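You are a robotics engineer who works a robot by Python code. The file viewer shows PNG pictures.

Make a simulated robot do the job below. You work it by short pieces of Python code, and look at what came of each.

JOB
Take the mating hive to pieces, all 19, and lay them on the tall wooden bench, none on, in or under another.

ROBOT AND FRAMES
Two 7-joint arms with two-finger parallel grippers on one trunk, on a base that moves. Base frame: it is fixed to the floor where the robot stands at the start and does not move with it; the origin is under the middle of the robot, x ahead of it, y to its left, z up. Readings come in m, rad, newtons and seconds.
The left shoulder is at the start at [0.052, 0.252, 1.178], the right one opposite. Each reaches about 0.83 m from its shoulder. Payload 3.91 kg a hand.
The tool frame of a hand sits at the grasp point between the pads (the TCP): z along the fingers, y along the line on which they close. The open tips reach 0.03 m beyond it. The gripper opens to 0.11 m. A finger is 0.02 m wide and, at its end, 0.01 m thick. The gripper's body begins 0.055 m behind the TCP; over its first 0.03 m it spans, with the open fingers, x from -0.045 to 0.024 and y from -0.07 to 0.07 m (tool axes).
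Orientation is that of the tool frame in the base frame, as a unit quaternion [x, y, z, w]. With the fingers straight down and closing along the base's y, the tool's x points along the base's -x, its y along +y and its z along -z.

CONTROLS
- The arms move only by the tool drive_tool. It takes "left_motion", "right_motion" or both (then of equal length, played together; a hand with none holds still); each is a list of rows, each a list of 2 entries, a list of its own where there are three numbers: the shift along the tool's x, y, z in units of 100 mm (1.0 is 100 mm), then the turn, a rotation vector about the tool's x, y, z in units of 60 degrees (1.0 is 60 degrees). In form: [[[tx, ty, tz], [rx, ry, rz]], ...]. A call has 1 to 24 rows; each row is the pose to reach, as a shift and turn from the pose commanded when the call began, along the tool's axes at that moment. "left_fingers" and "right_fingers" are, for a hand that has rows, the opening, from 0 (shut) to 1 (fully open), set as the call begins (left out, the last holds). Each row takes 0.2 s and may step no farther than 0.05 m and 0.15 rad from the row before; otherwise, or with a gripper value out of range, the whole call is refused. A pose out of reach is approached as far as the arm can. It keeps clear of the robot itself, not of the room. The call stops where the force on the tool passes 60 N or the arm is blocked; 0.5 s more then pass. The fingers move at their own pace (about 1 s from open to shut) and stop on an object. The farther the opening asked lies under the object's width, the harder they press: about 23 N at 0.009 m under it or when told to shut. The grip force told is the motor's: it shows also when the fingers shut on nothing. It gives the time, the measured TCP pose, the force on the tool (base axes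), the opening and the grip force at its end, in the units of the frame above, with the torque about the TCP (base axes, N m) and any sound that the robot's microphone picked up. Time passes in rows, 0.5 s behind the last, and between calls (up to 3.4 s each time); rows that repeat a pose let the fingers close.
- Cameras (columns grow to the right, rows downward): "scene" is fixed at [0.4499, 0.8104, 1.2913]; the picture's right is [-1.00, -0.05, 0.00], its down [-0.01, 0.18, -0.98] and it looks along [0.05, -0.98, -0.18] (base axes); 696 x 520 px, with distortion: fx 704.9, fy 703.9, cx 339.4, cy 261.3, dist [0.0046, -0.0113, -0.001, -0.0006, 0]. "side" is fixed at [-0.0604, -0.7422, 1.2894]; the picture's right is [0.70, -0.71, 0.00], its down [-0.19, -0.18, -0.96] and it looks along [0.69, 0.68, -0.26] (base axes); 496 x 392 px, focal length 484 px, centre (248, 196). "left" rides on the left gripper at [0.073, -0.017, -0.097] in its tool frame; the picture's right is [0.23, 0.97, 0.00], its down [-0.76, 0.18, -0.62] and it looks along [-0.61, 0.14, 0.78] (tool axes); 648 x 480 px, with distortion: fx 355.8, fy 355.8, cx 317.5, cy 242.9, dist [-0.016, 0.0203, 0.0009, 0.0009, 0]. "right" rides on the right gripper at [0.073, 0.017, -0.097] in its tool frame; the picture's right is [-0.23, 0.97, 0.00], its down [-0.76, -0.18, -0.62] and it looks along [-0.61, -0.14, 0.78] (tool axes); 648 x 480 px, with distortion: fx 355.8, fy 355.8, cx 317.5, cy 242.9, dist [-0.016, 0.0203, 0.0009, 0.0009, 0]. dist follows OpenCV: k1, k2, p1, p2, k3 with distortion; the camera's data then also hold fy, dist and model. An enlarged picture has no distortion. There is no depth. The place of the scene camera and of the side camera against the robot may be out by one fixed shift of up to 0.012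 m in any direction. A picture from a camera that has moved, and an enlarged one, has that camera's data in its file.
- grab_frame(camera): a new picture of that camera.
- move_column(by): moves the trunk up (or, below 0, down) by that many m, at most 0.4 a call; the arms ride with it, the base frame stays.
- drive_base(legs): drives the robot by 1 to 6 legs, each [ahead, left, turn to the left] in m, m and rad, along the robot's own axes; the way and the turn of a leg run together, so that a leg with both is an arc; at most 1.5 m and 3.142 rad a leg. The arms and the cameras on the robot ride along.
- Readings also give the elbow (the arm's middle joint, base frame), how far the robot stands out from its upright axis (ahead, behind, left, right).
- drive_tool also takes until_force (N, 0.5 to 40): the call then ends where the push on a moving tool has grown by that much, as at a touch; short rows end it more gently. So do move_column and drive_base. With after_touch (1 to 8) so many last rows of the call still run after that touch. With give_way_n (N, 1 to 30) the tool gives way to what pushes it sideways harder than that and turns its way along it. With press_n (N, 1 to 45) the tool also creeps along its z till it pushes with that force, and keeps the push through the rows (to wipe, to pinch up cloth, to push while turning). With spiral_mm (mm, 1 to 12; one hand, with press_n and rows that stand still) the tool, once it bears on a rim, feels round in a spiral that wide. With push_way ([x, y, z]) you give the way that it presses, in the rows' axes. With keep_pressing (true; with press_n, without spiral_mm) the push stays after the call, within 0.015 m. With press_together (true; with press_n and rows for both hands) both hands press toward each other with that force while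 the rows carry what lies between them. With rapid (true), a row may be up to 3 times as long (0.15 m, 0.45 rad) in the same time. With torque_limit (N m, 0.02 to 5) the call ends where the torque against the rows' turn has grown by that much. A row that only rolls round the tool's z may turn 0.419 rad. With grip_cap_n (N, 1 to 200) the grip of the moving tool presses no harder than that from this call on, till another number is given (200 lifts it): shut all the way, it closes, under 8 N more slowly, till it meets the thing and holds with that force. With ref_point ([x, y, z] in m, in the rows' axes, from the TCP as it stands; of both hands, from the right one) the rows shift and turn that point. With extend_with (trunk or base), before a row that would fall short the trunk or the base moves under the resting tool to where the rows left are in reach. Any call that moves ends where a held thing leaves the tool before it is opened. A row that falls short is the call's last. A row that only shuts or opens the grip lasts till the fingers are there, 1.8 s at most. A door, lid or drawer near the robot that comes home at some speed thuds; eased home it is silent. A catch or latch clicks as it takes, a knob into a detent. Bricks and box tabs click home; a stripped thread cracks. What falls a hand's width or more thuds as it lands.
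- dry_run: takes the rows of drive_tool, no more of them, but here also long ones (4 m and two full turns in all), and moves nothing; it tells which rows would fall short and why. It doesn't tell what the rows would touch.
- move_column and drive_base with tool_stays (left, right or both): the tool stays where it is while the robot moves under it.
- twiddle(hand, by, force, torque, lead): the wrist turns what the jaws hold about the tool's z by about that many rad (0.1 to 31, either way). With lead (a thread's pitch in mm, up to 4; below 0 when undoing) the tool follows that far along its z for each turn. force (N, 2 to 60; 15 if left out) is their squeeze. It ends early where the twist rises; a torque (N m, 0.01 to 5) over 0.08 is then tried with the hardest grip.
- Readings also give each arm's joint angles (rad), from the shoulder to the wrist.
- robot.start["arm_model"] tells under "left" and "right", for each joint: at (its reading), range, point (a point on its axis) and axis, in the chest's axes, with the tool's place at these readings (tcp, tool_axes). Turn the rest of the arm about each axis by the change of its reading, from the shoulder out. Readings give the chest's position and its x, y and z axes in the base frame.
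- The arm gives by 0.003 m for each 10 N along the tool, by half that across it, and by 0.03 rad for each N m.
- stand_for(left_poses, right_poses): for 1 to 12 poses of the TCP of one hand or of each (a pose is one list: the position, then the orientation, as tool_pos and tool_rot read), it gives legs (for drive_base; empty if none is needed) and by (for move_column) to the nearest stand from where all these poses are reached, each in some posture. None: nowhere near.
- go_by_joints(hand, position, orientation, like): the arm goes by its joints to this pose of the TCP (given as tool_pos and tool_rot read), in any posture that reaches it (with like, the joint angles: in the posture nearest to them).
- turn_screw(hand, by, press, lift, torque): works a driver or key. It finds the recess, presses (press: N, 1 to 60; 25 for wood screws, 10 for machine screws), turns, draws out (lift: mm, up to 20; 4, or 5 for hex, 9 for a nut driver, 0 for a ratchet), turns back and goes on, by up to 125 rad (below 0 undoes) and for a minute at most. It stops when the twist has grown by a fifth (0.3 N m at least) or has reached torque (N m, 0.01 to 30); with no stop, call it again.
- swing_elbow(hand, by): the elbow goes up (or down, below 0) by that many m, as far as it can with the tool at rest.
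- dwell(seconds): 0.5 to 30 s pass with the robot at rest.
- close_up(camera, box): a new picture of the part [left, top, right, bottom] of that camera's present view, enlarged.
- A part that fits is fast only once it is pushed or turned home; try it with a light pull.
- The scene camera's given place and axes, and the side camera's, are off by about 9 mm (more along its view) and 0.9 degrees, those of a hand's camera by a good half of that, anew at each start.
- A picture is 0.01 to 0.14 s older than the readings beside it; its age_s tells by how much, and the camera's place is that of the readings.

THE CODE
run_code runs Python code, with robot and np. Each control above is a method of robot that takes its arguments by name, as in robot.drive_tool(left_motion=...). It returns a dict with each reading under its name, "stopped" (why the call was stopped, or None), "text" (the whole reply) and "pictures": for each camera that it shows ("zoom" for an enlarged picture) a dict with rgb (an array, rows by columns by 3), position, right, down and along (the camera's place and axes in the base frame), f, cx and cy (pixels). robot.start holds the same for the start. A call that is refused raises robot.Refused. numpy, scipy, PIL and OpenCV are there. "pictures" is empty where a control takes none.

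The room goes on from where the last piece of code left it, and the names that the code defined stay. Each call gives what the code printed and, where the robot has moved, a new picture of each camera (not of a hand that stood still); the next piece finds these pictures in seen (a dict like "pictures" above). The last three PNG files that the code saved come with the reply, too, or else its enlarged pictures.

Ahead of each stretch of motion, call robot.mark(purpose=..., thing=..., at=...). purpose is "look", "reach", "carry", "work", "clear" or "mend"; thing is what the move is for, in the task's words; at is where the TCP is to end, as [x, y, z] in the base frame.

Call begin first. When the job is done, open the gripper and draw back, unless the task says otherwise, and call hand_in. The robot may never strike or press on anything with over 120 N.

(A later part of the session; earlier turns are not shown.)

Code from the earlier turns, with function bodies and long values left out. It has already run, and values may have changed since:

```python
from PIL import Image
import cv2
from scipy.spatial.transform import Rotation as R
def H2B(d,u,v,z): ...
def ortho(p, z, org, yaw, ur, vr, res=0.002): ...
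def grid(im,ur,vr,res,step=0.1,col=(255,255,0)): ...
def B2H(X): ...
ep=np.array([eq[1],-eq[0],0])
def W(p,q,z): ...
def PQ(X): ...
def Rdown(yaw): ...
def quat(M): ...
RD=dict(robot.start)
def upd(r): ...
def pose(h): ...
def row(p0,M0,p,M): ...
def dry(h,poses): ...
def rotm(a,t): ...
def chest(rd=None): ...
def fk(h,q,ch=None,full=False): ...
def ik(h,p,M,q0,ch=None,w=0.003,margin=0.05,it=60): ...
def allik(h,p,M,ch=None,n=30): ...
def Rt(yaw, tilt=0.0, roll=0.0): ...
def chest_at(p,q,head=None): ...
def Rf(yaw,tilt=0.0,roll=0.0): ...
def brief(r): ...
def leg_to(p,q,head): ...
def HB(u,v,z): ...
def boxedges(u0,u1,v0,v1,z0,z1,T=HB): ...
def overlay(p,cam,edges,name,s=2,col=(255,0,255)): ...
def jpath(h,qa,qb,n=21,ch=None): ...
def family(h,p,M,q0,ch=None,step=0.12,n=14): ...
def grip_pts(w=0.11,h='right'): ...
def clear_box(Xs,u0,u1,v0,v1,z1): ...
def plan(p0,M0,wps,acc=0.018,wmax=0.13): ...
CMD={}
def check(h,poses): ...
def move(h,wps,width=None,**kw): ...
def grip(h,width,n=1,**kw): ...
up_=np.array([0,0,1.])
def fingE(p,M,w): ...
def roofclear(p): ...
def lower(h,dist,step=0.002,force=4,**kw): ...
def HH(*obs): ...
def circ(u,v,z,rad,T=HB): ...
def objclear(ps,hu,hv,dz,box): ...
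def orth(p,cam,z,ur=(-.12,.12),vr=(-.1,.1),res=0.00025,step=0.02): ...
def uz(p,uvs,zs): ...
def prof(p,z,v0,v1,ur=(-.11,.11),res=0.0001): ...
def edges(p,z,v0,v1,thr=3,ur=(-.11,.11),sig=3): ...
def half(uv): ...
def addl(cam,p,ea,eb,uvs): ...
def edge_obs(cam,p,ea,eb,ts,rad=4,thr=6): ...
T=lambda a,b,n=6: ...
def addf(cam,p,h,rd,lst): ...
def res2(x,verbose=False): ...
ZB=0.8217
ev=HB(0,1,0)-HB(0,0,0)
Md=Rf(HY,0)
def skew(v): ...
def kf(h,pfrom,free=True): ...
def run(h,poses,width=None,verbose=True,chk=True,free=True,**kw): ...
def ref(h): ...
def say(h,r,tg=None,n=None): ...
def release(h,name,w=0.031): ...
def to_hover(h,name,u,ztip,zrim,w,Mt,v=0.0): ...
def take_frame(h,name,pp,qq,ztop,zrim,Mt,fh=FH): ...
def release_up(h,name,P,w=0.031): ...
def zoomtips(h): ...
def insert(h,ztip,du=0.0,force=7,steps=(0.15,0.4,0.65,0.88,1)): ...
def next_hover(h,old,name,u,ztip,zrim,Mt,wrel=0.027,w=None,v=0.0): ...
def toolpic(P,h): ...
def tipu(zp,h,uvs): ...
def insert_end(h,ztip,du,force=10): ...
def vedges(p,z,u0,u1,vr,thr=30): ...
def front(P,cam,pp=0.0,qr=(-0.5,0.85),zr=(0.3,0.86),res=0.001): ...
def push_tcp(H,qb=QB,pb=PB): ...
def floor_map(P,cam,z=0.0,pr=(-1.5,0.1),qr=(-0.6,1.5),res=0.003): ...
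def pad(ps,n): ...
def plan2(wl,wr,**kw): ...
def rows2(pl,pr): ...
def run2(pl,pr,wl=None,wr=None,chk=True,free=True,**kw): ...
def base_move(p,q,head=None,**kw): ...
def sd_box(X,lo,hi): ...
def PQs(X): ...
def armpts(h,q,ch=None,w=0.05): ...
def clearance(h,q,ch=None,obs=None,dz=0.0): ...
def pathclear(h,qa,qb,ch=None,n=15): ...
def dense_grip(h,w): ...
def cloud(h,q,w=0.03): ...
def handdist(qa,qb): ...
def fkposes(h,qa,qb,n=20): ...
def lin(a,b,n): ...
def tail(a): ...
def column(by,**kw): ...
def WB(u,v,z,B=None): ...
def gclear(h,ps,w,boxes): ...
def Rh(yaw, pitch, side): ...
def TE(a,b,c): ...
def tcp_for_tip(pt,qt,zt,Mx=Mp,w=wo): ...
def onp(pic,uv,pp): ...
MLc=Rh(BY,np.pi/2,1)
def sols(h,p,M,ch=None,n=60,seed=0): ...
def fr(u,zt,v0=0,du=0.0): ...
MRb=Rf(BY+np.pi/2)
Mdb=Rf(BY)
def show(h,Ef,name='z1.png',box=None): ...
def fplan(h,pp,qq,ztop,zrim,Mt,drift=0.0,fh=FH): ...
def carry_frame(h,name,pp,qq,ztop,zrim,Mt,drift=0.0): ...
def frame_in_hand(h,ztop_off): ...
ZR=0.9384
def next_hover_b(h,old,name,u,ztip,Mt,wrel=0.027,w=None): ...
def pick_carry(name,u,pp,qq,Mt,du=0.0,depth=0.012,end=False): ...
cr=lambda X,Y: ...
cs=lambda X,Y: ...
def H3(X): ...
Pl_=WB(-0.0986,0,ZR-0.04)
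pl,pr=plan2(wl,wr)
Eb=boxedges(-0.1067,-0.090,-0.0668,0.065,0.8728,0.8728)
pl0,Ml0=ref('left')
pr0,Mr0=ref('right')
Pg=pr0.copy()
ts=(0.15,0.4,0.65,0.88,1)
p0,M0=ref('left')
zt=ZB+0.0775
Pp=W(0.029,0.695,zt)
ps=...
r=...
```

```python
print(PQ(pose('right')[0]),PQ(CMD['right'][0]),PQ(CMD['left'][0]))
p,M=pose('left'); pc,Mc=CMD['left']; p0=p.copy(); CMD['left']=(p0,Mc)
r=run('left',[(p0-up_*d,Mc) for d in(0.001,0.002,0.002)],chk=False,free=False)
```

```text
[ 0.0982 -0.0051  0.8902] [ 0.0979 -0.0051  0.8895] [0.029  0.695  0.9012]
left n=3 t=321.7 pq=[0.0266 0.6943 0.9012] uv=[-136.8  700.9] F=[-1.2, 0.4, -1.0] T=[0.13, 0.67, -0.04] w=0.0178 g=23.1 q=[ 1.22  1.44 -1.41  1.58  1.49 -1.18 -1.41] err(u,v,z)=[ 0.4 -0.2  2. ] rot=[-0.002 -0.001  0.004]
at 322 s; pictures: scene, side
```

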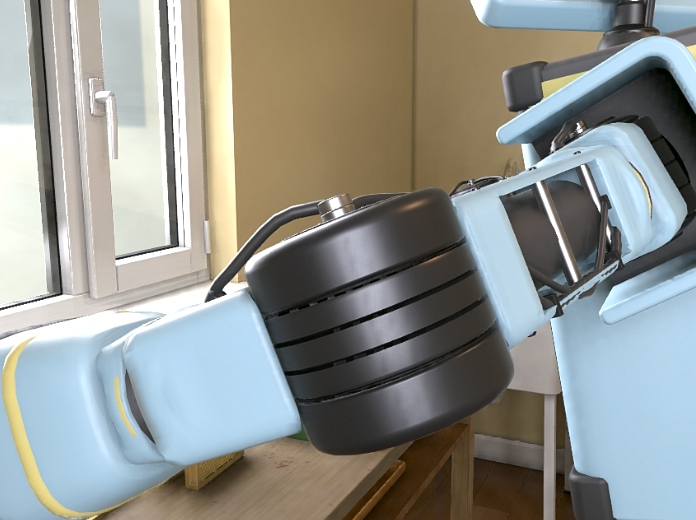

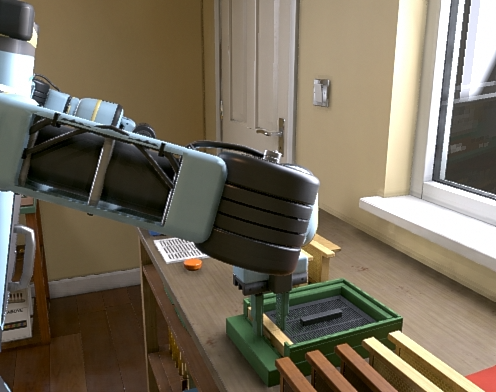

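```python
pl0,Ml0=ref('left'); pr0,Mr0=ref('right')
robot.mark(purpose='clear',thing='blue box (left hand lets go; right hand grips the entrance block)',at=list(pl0))
r=run2([(pl0,Ml0)],[(pr0,Mr0)],wl=0.06,wr=0.0,chk=False,free=False)
if 0.013<r['right_width']<0.019 and r['left_width']>0.05:
    Pp=W(0.088,0.128,pr0[2]-(0.8506-ZB)); a=pr0+up_*0.058; b=Pp.copy(); b[2]=a[2]
    wr=[(pr0+up_*0.012,Mr0,0.008,0.0),(a,Mr0,0.02,(0.018,0.02)),(b,Mdb,0.04,(0.015,0.02)),(Pp+up_*0.02,Mdb,0.03,0.0),(Pp+up_*0.004,Mdb,0.012)]
    Pl_=W(-0.07,0.56,1.06)
    wl=[(pl0+up_*0.13,Ml0,0.04,(0.04,0.04)),(Pl_,Ml0,0.04)]
    pl,pr=plan2(wl,wr); print(len(pl))
    for (x,_),(y,My) in zip(pl,pr): print(PQ(x).round(3),PQ(y).round(3),round(R.from_matrix(My@Mr0.T).as_rotvec()[2],2))
    print(robot.dry_run(**rows2(pl,pr))['text'] if len(pl)<=24 else 'long')
```

```text
left n=1 t=323.5 pq=[0.0259 0.6959 0.8987] uv=[-137.4  702.5] F=[0.2, 0.2, -0.3] T=[-0.04, 0.03, 0.05] w=0.0597 g=0.0 q=[ 1.22  1.44 -1.41  1.58  1.49 -1.18 -1.41] err(u,v,z)=[-0.2  1.4 -0.5] rot=[0.001 0.003 0.004] | left_mean force: [0.0, -0.03, -0.75]
right n=1 t=323.5 pq=[ 0.0982 -0.0051  0.8905] uv=[-98.6  -1.1] F=[-0.6, -0.6, 0.7] T=[-0.02, -0.02, 0.02] w=0.0155 g=23.2 q=[ 1.5   0.55 -1.7   1.7  -1.84  1.34 -0.43] err(u,v,z)=[ 0.3 -0.   1. ] rot=[-0.    -0.    -0.001] | right_mean force: [-0.21, -0.44, 1.29]
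23
[0.026 0.694 0.904] [ 0.098 -0.005  0.897] -0.0
[0.026 0.694 0.909] [ 0.098 -0.005  0.906] -0.0
[0.026 0.694 0.919] [ 0.098 -0.005  0.925] -0.0
[0.026 0.694 0.93 ] [0.097 0.003 0.945] -0.0
[0.026 0.694 0.943] [0.097 0.006 0.946] -0.1
[0.026 0.694 0.959] [0.097 0.012 0.947] -0.2
[0.026 0.694 0.975] [0.096 0.02  0.948] -0.3
[0.025 0.693 0.99 ] [0.095 0.029 0.948] -0.42
[0.025 0.692 1.005] [0.095 0.038 0.948] -0.53
[0.02  0.686 1.016] [0.094 0.048 0.948] -0.64
[0.015 0.679 1.027] [0.093 0.057 0.948] -0.75
[0.008 0.669 1.034] [0.093 0.066 0.948] -0.86
[-0.001  0.657  1.037] [0.092 0.075 0.948] -0.98
[-0.009  0.645  1.041] [0.091 0.084 0.948] -1.09
[-0.019  0.632  1.044] [0.091 0.094 0.948] -1.2
[-0.028  0.619  1.046] [0.09  0.103 0.948] -1.31
[-0.037  0.606  1.049] [0.089 0.112 0.948] -1.42
[-0.046  0.594  1.052] [0.089 0.119 0.947] -1.53
[-0.053  0.583  1.055] [0.088 0.124 0.943] -1.62
[-0.06   0.575  1.057] [0.088 0.128 0.913] -1.62
[-0.065  0.567  1.058] [0.088 0.128 0.887] -1.62
[-0.067  0.564  1.059] [0.088 0.128 0.874] -1.62
[-0.07  0.56  1.06] [0.088 0.128 0.865] -1.62
every row is in reach
at 324 s; pictures: scene, right, left, side
```

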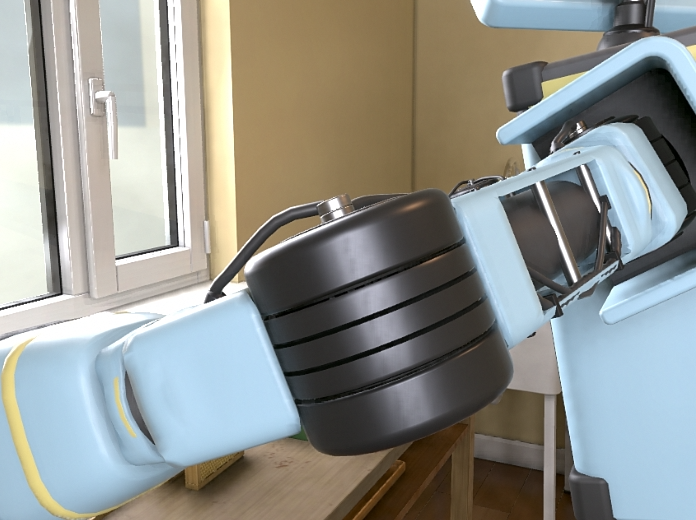

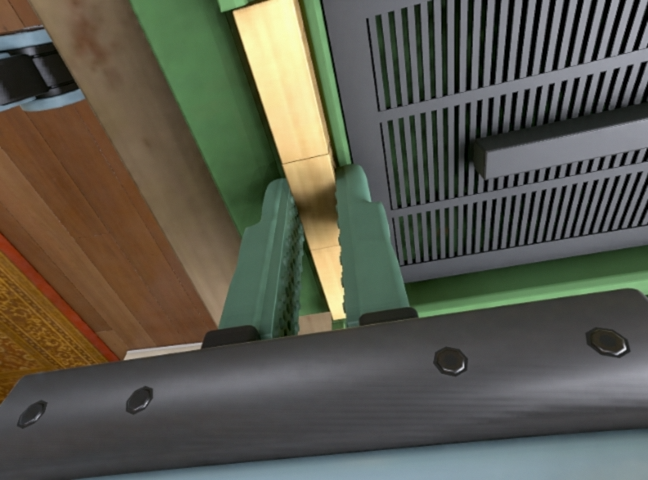

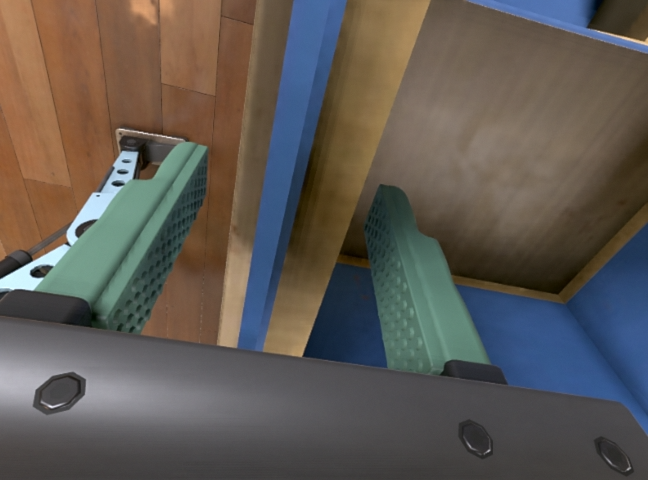

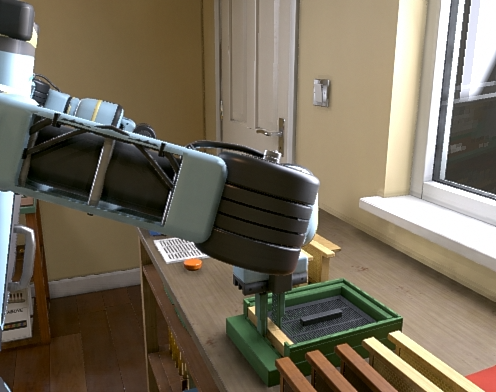

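```python
robot.mark(purpose='carry',thing='entrance block',at=list(Pp))
r=run2(pl[:3],pr[:3],chk=False,until_force=4.5)
if not r['stopped'] and r['right_width']>0.013:
    r=run2(pl[3:],pr[3:],chk=False)
    if not r['stopped'] and r['right_width']>0.013:
        r=lower('right',0.009,0.0015,3); print('foot z',pose('right')[0][2]-(0.8900-0.8506))
```

```text
left n=3 t=325.3 pq=[0.0291 0.6944 0.9173] uv=[-134.3  700.8] F=[0.3, 0.1, 0.2] T=[-0.02, -0.01, -0.01] w=0.0597 g=0.0 q=[ 1.24  1.46 -1.39  1.6   1.5  -1.23 -1.41] err(u,v,z)=[ 2.9 -0.3 -1.3] rot=[0.001 0.003 0.004]
right n=3 t=325.3 pq=[ 0.0979 -0.005   0.9244] uv=[-98.8  -1. ] F=[0.2, -0.5, -0.7] T=[-0.02, -0.01, -0.02] w=0.0155 g=23.7 q=[ 1.55  0.57 -1.66  1.75 -1.8   1.39 -0.41] err(u,v,z)=[ 0.   0.1 -0.1] rot=[-0.001 -0.003 -0.001]
left n=20 t=329.7 pq=[-0.0681  0.5606  1.0609] uv=[-237.8  571.8] F=[0.6, 0.3, -0.7] T=[0.01, 0.02, -0.04] w=0.0597 g=0.1 q=[ 1.36  1.71 -1.16  2.33  1.61 -1.53 -0.94] err(u,v,z)=[1.9 0.5 0.9] rot=[0.001 0.003 0.004]
right n=20 t=329.7 pq=[0.0886 0.1278 0.8638] uv=[-101.8  132.1] F=[0.8, 0.7, -0.6] T=[0.0, 0.01, 0.01] w=0.0155 g=22.8 q=[ 1.38  0.19 -1.62  1.46 -1.95  1.41  1.3 ] err(u,v,z)=[ 0.6 -0.2 -0.8] rot=[ 0.003 -0.005  0.001]
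right n=6 t=331.4 pq=[0.0877 0.1272 0.8601] uv=[-102.8  131.5] F=[0.0, 0.0, 0.0] T=[0.03, 0.02, 0.0] w=0.0155 g=22.7 q=[ 1.37  0.19 -1.62  1.45 -1.96  1.4   1.3 ] err(u,v,z)=[-0.5 -0.8  4.7] rot=[ 0.003 -0.004  0.001] STOP: stopped in row 6 (right hand): the force on the tool changed by as much as was asked; the 
foot z 0.8207
at 331 s; pictures: scene, right, left, side
```

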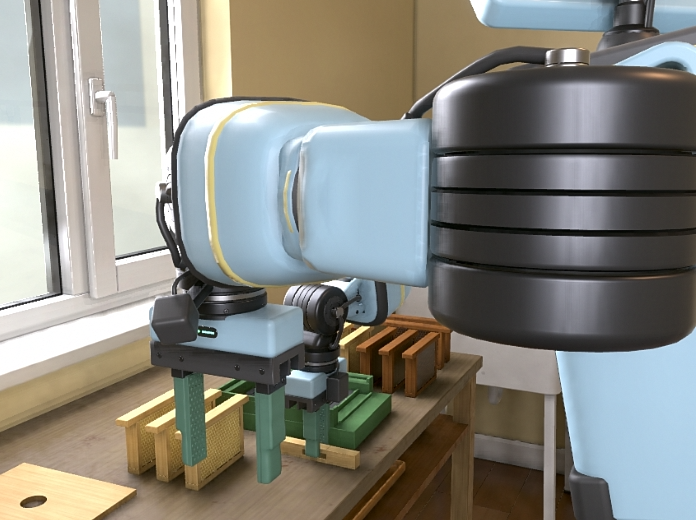

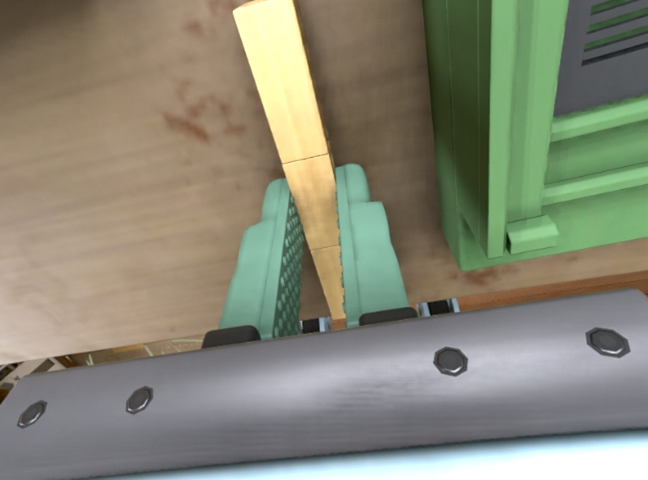

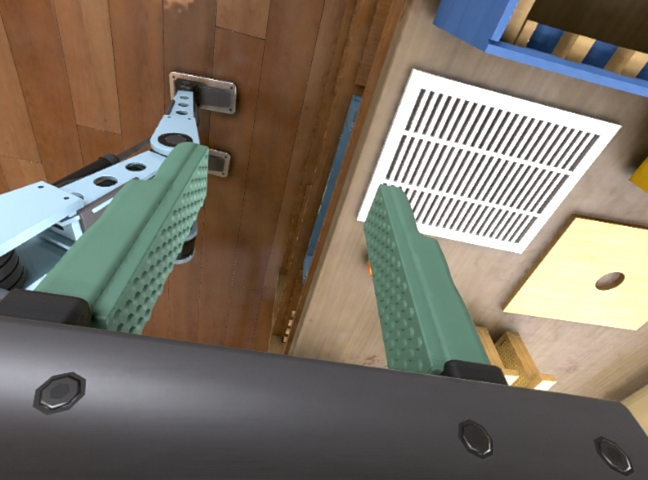

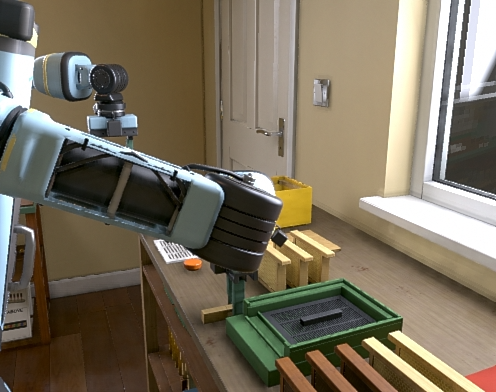

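```python
p0,M0=ref('right'); robot.mark(purpose='clear',thing='entrance block',at=list(p0+up_*0.04))
grip('right',0.028,verbose=False)
Ph=HB(0.003,0.0,0.8668+0.007+0.03); a=p0.copy(); a[2]=0.945; b=Ph.copy(); b[2]=0.945
robot.mark(purpose='reach',thing='floor mesh',at=list(Ph-up_*0.016))
r=move('right',[(p0+up_*0.03,M0,0.02,(0.004,0.01)),(a,M0,0.04,(0.025,0.03)),(b,Md,0.045,(0.04,0.03)),(Ph,Md,0.016)])
print(PQ(RD['right_elbow']))
Em=boxedges(-0.037,0.043,-0.0055,0.0055,0.8545,0.8668)+boxedges(-0.082,0.089,-0.066,0.066,0.8545,0.8545)
z=show('right',Em,'z1.png',box=[150,0,500,260])
zs=robot.close_up(camera='side',box=[255,270,385,370])['pictures']['zoom']; overlay(zs,'side',Em,'z2.png',s=2)
```

```text
right n=10 t=334.4 pq=[ 0.2001 -0.0001  0.9026] uv=[ 3.5 -1. ] F=[0.5, -0.1, -0.1] T=[-0.03, -0.01, -0.01] w=0.0278 g=0.0 q=[ 1.46  0.36 -1.52  1.22 -1.82  1.42  0.82] err(u,v,z)=[ 0.5 -1.  -1.2] rot=[ 0.     0.002 -0.004]
[-0.0191 -0.2089  1.1463]
at 334 s; pictures: scene, right, side, z1.png, z2.png
```

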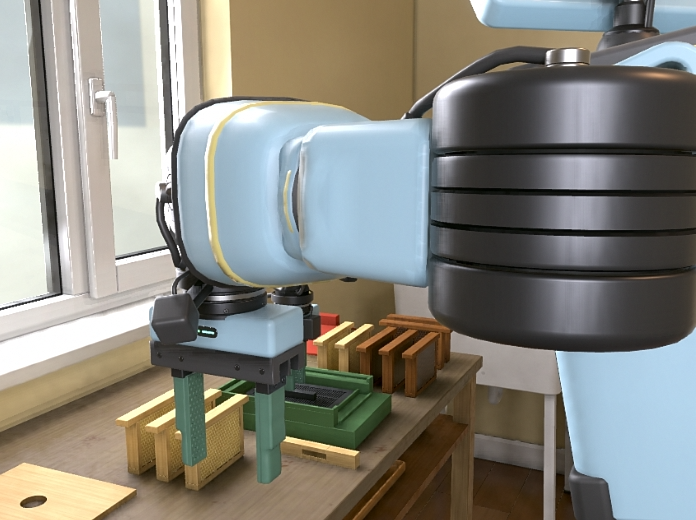

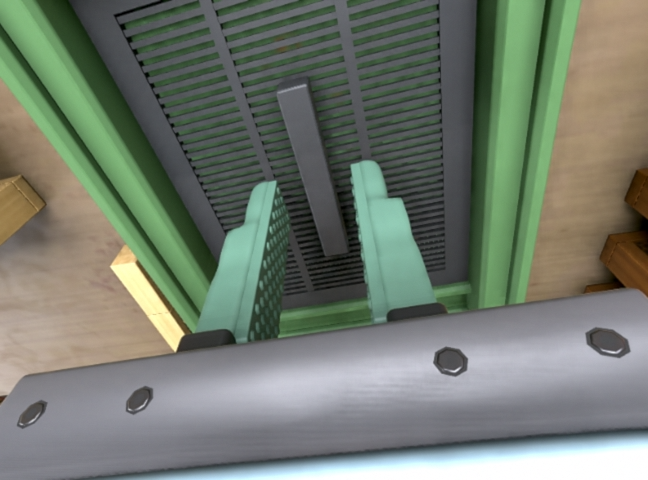

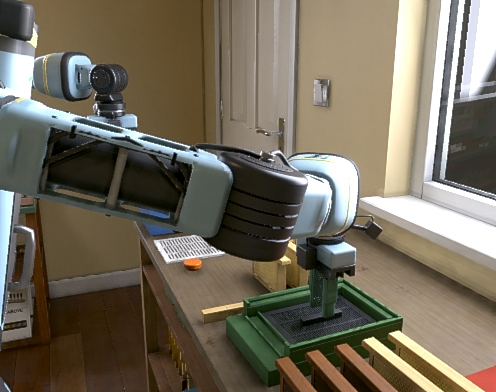

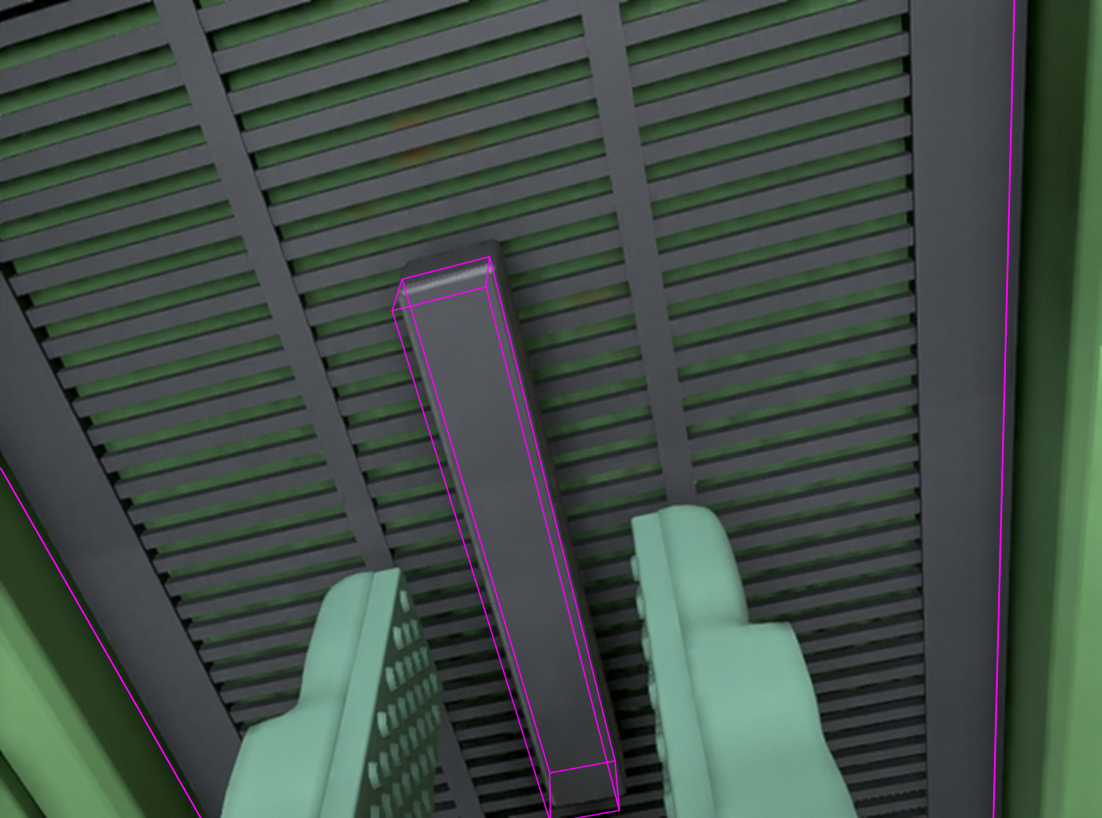

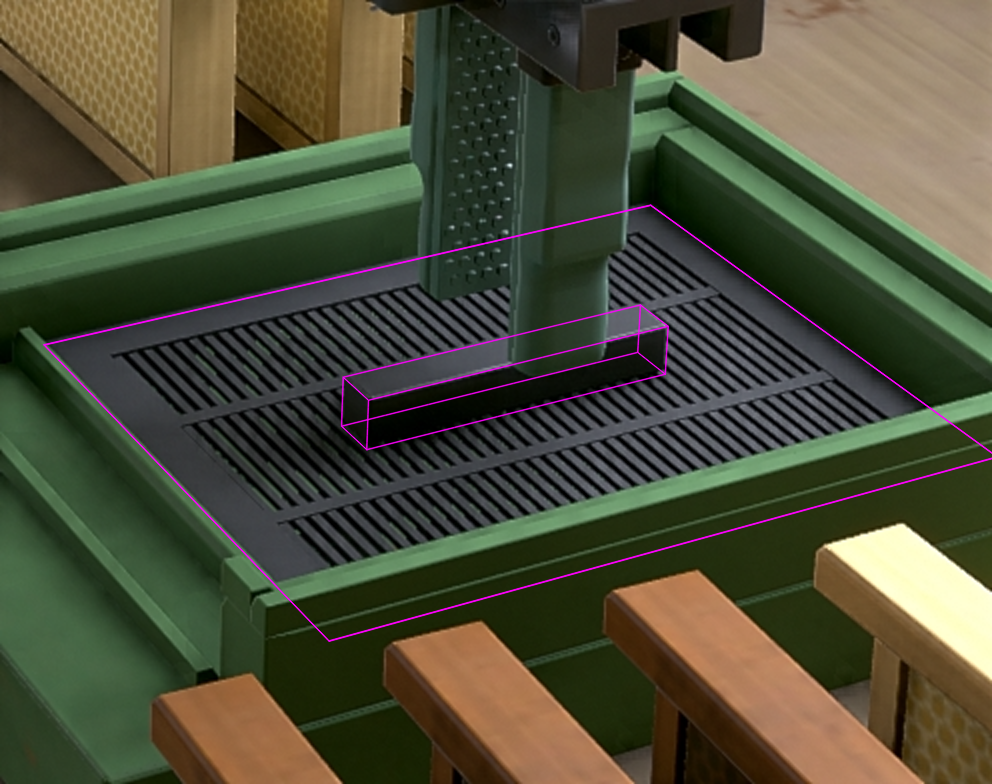

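```python
p0,M0=ref('right'); Pg=p0-ev*0.0005; Pg[2]=0.8555+0.03
robot.mark(purpose='reach',thing='floor mesh',at=list(Pg))
r=run('right',[(p0+(Pg-p0)*t,M0) for t in(0.15,0.4,0.65,0.88,1)],until_force=5,chk=False,free=False)
r=grip('right',0.0)
if 0.007<r['right_width']<0.013:
    p0,M0=ref('right'); zg=pose('right')[0][2]
    Pp=W(0.088,0.245,p0[2]-(0.8506-ZB))
    robot.mark(purpose='carry',thing='floor mesh',at=list(Pp))
    r=run('right',[(p0+up_*d,M0) for d in(0.002,0.006,0.011,0.016,0.021,0.026,0.031,0.036)],until_force=5,chk=False)
    p0,M0=ref('right'); a=p0.copy(); a[2]=0.972; b=Pp.copy(); b[2]=0.968
    ps=plan(p0,M0,[(a,M0,0.025,(0.015,0.02)),(b,MRb,0.04,(0.018,0.02)),(Pp+up_*0.03,MRb,0.035,0.0),(Pp+up_*0.004,MRb,0.014)])
    for y,My in ps: print(PQ(y).round(3),round(R.from_matrix(My@M0.T).as_rotvec()[2],2))
    print(check('right',ps))
```

```text
right n=5 t=335.7 pq=[ 0.1989 -0.0008  0.8861] uv=[ 2.3 -1.6] F=[0.1, -0.5, 0.7] T=[0.0, 0.01, -0.01] w=0.0278 g=0.0 q=[ 1.44  0.35 -1.53  1.19 -1.83  1.39  0.81] err(u,v,z)=[-0.8 -0.9  0.6] rot=[ 0.     0.002 -0.004]
right n=1 t=336.5 pq=[ 0.2007 -0.0001  0.8863] uv=[ 4.1 -1. ] F=[-0.2, 0.6, 0.0] T=[-0.01, 0.08, -0.01] w=0.011 g=23.2 q=[ 1.44  0.35 -1.53  1.19 -1.83  1.39  0.8 ] err(u,v,z)=[ 1.  -0.3  0.8] rot=[ 0.002 -0.001  0.005] | right_mean force: [0.3, 0.14, 0.1]
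right n=8 t=338.5 pq=[0.1997 0.0006 0.9217] uv=[ 3.2 -0.3] F=[-0.5, 0.1, -0.4] T=[0.04, 0.01, -0.02] w=0.011 g=23.4 q=[ 1.49  0.37 -1.51  1.24 -1.81  1.45  0.82] err(u,v,z)=[0.1 0.4 0.2] rot=[ 0.002 -0.001  0.005]
[0.2   0.    0.934] -0.0
[0.2   0.    0.959] -0.0
[0.195 0.011 0.971] 0.05
[0.188 0.025 0.972] 0.15
[0.18  0.043 0.971] 0.27
[0.172 0.062 0.971] 0.38
[0.163 0.08  0.971] 0.5
[0.155 0.098 0.97 ] 0.61
[0.147 0.116 0.97 ] 0.72
[0.138 0.135 0.97 ] 0.84
[0.13  0.153 0.97 ] 0.95
[0.122 0.171 0.969] 1.06
[0.113 0.189 0.969] 1.18
[0.105 0.208 0.969] 1.29
[0.097 0.226 0.968] 1.4
[0.092 0.237 0.966] 1.51
[0.088 0.245 0.939] 1.52
[0.088 0.245 0.905] 1.52
[0.088 0.245 0.885] 1.52
[0.088 0.245 0.871] 1.52
[0.088 0.245 0.861] 1.52
every row is in reach
at 339 s; pictures: scene, right, side
```

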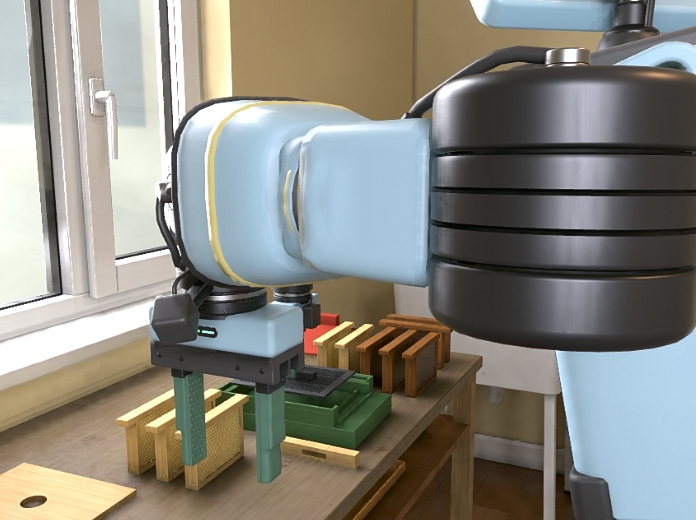

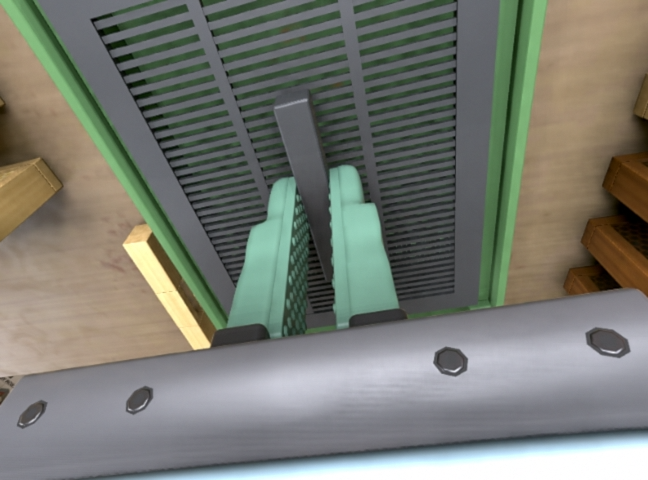

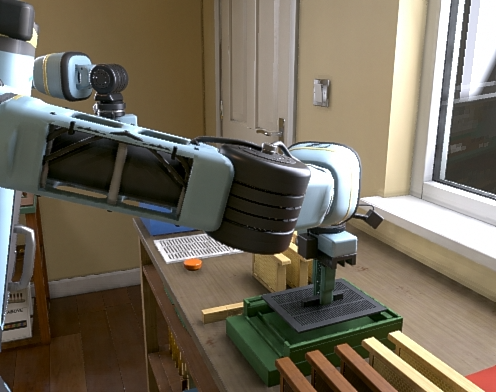

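```python
r=run('right',ps)
if not r['stopped'] and r['right_width']>0.007:
    r=lower('right',0.009,0.0015,3); print('foot z',pose('right')[0][2]-(zg-0.8506))
```

```text
right n=21 t=343.1 pq=[0.0897 0.2453 0.8612] uv=[-95.1 249.4] F=[0.3, 0.2, -0.3] T=[-0.02, 0.03, 0.0] w=0.011 g=23.2 q=[ 1.42 -0.18 -1.7   1.04 -1.85  1.34 -0.29] err(u,v,z)=[1.7 0.2 0.6] rot=[ 0.001 -0.002  0.002]
right n=6 t=344.8 pq=[0.0889 0.2461 0.8559] uv=[-95.9 250.3] F=[0.2, 0.0, 0.7] T=[-0.05, 0.08, -0.02] w=0.011 g=23.0 q=[ 1.41 -0.19 -1.71  1.03 -1.85  1.34 -0.3 ] err(u,v,z)=[0.7 1.1 4.1] rot=[ 0.001 -0.001  0.002] STOP: stopped in row 6 (right hand): the force on the tool changed by as much as was asked; the 
foot z 0.8202
at 345 s; pictures: scene, right, side
```

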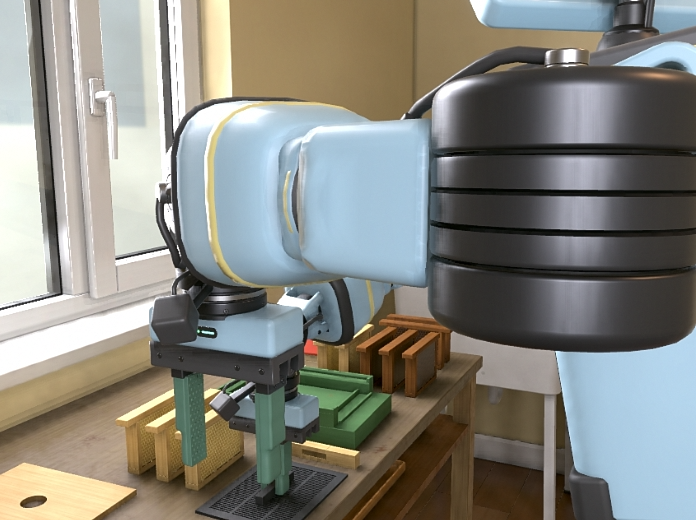

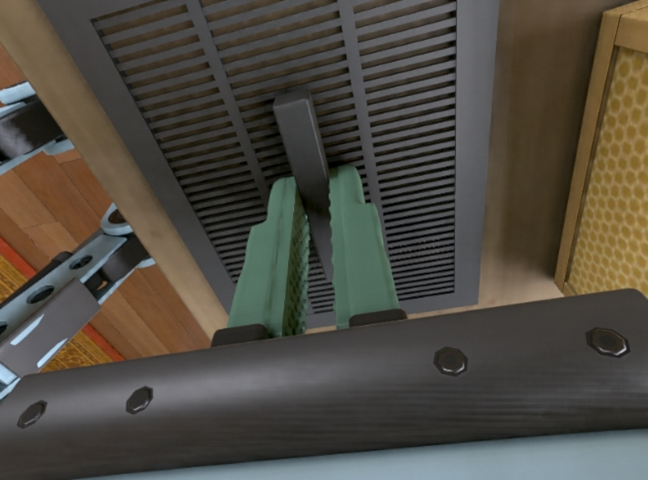

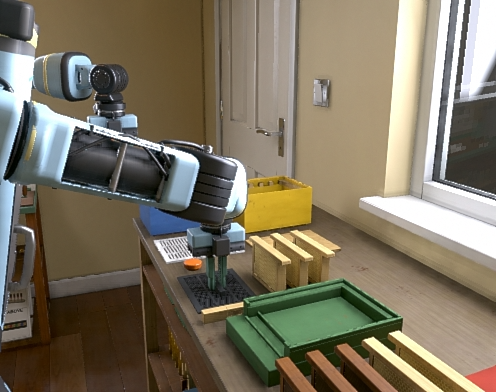

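```python
p0,M0=ref('right'); Pe=W(-0.03,-0.03,1.10)
robot.mark(purpose='clear',thing='floor mesh',at=list(Pe))
grip('right',0.06,verbose=False)
r=move('right',[(p0+up_*0.13,M0,0.04,(0.07,0.07)),(Pe,M0,0.045)])
print(PQ(RD['right_elbow']))
FS={c:robot.grab_frame(camera=c)['pictures'][c] for c in('scene','side','left','right')}
```

```text
right n=13 t=348.7 pq=[-0.0304 -0.0288  1.099 ] uv=[-228.1  -18.7] F=[-1.0, -0.2, -0.7] T=[0.0, -0.01, -0.01] w=0.0593 g=0.1 q=[ 1.74  0.77 -1.37  2.32 -1.47  1.72 -0.02] err(u,v,z)=[-0.3  1.2 -1. ] rot=[ 0.001 -0.001  0.002]
[-0.0673 -0.3325  1.2429]
at 349 s; pictures: scene, right, side
```

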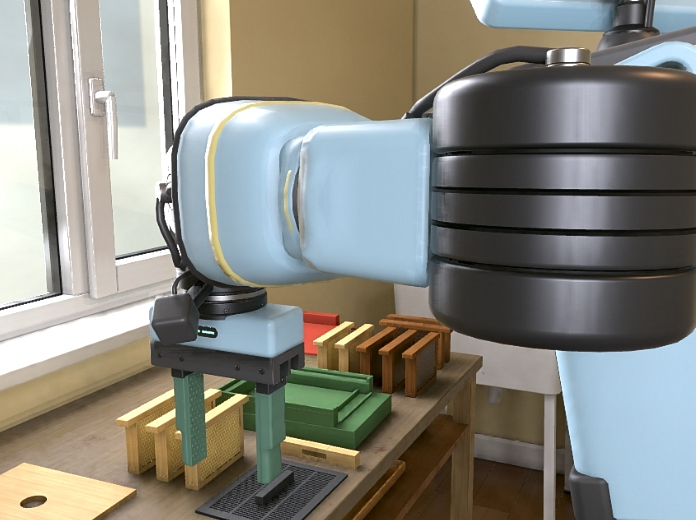

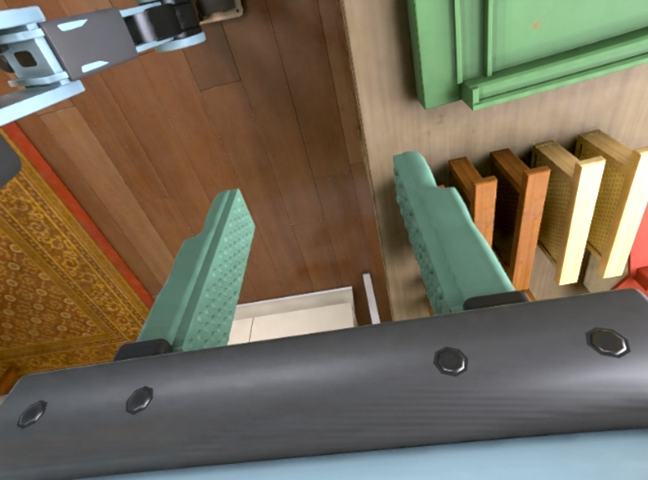

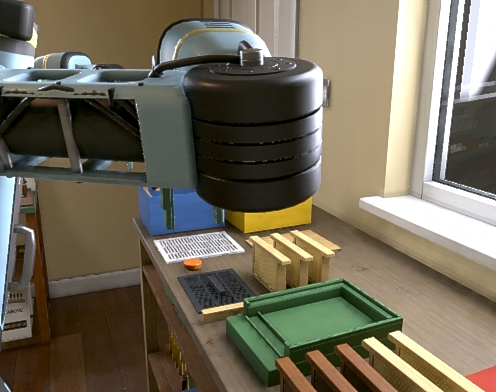

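```python
za=robot.close_up(camera='side',box=[125,180,365,370])['pictures']['zoom']
Image.fromarray(cv2.resize(np.asarray(za['rgb']).astype(np.uint8),None,fx=2.2,fy=2.2,interpolation=cv2.INTER_CUBIC)).save('a.png')
zb=robot.close_up(camera='scene',box=[190,290,500,520])['pictures']['zoom']
Image.fromarray(cv2.resize(np.asarray(zb['rgb']).astype(np.uint8),None,fx=1.6,fy=1.6,interpolation=cv2.INTER_CUBIC)).save('b.png')
Eb=boxedges(0.017,0.2324,0.695-0.0844,0.695+0.0844,ZB+0.007,0.9384,T=W)+boxedges(0.018,0.218,0.42,0.5755,ZB+0.0045,ZB+0.0045,T=W)+[(W(0.002,0.804,ZB),W(0.002,0.0,ZB))]
overlay(FS['left'],'left',Eb,'c.png',s=1.7)
```

```text
at 349 s; pictures: a.png, b.png, c.png
```

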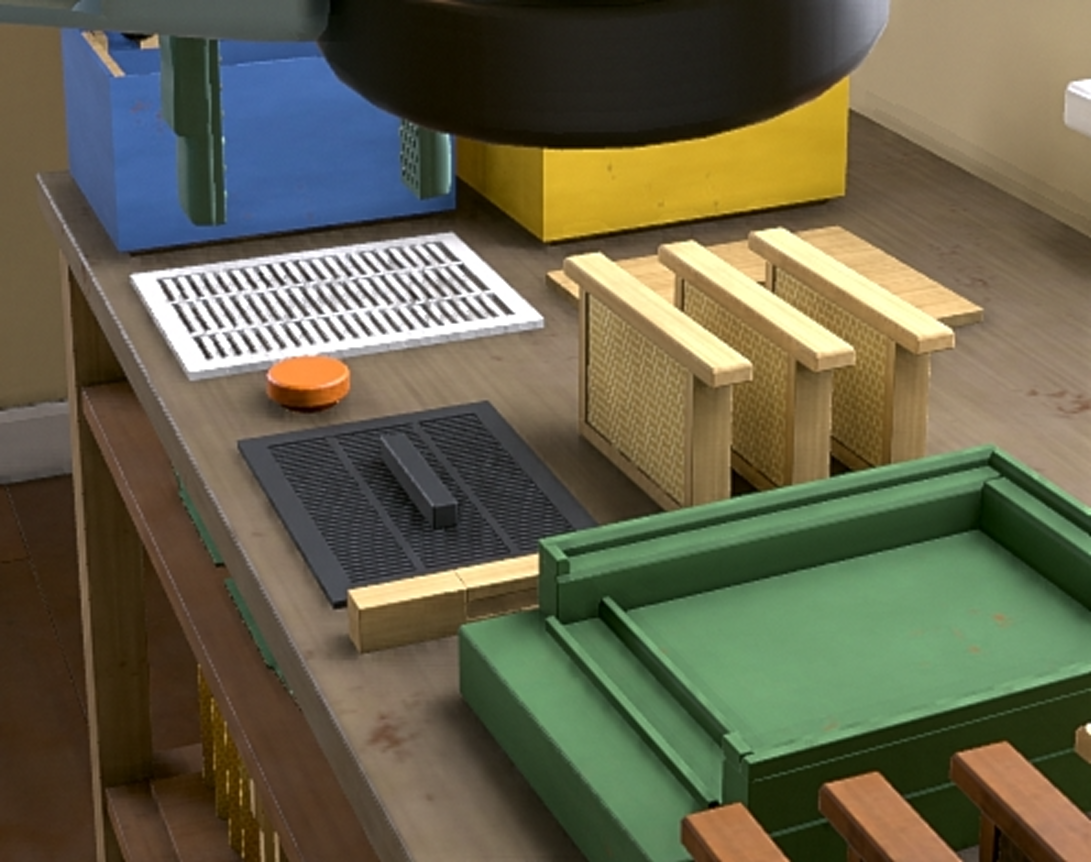

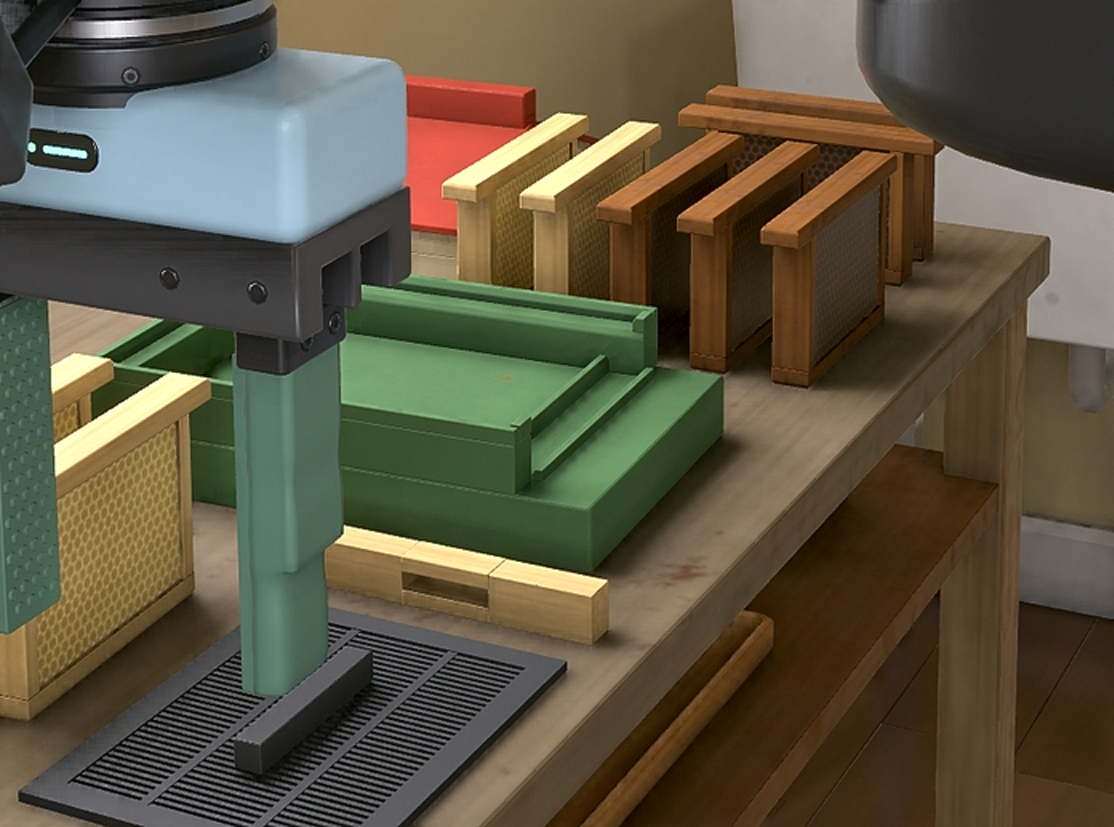

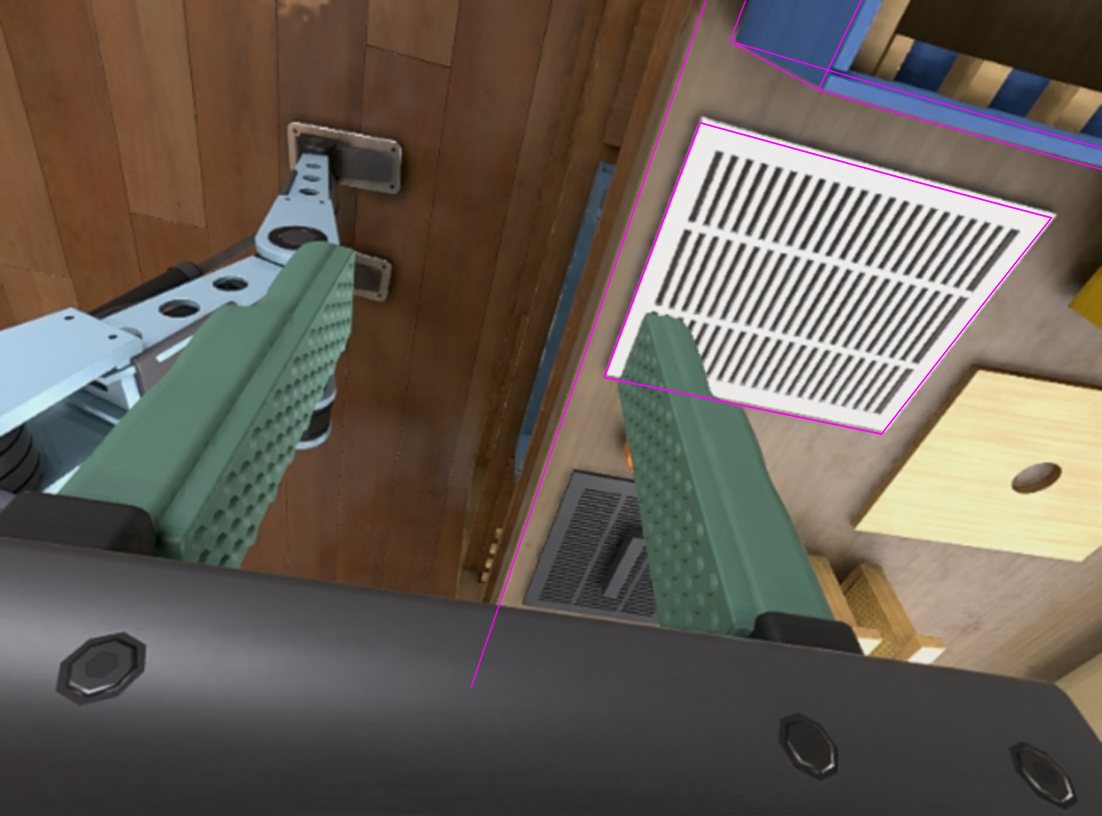

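Request:
hand_in()

```text
Handed in.
```

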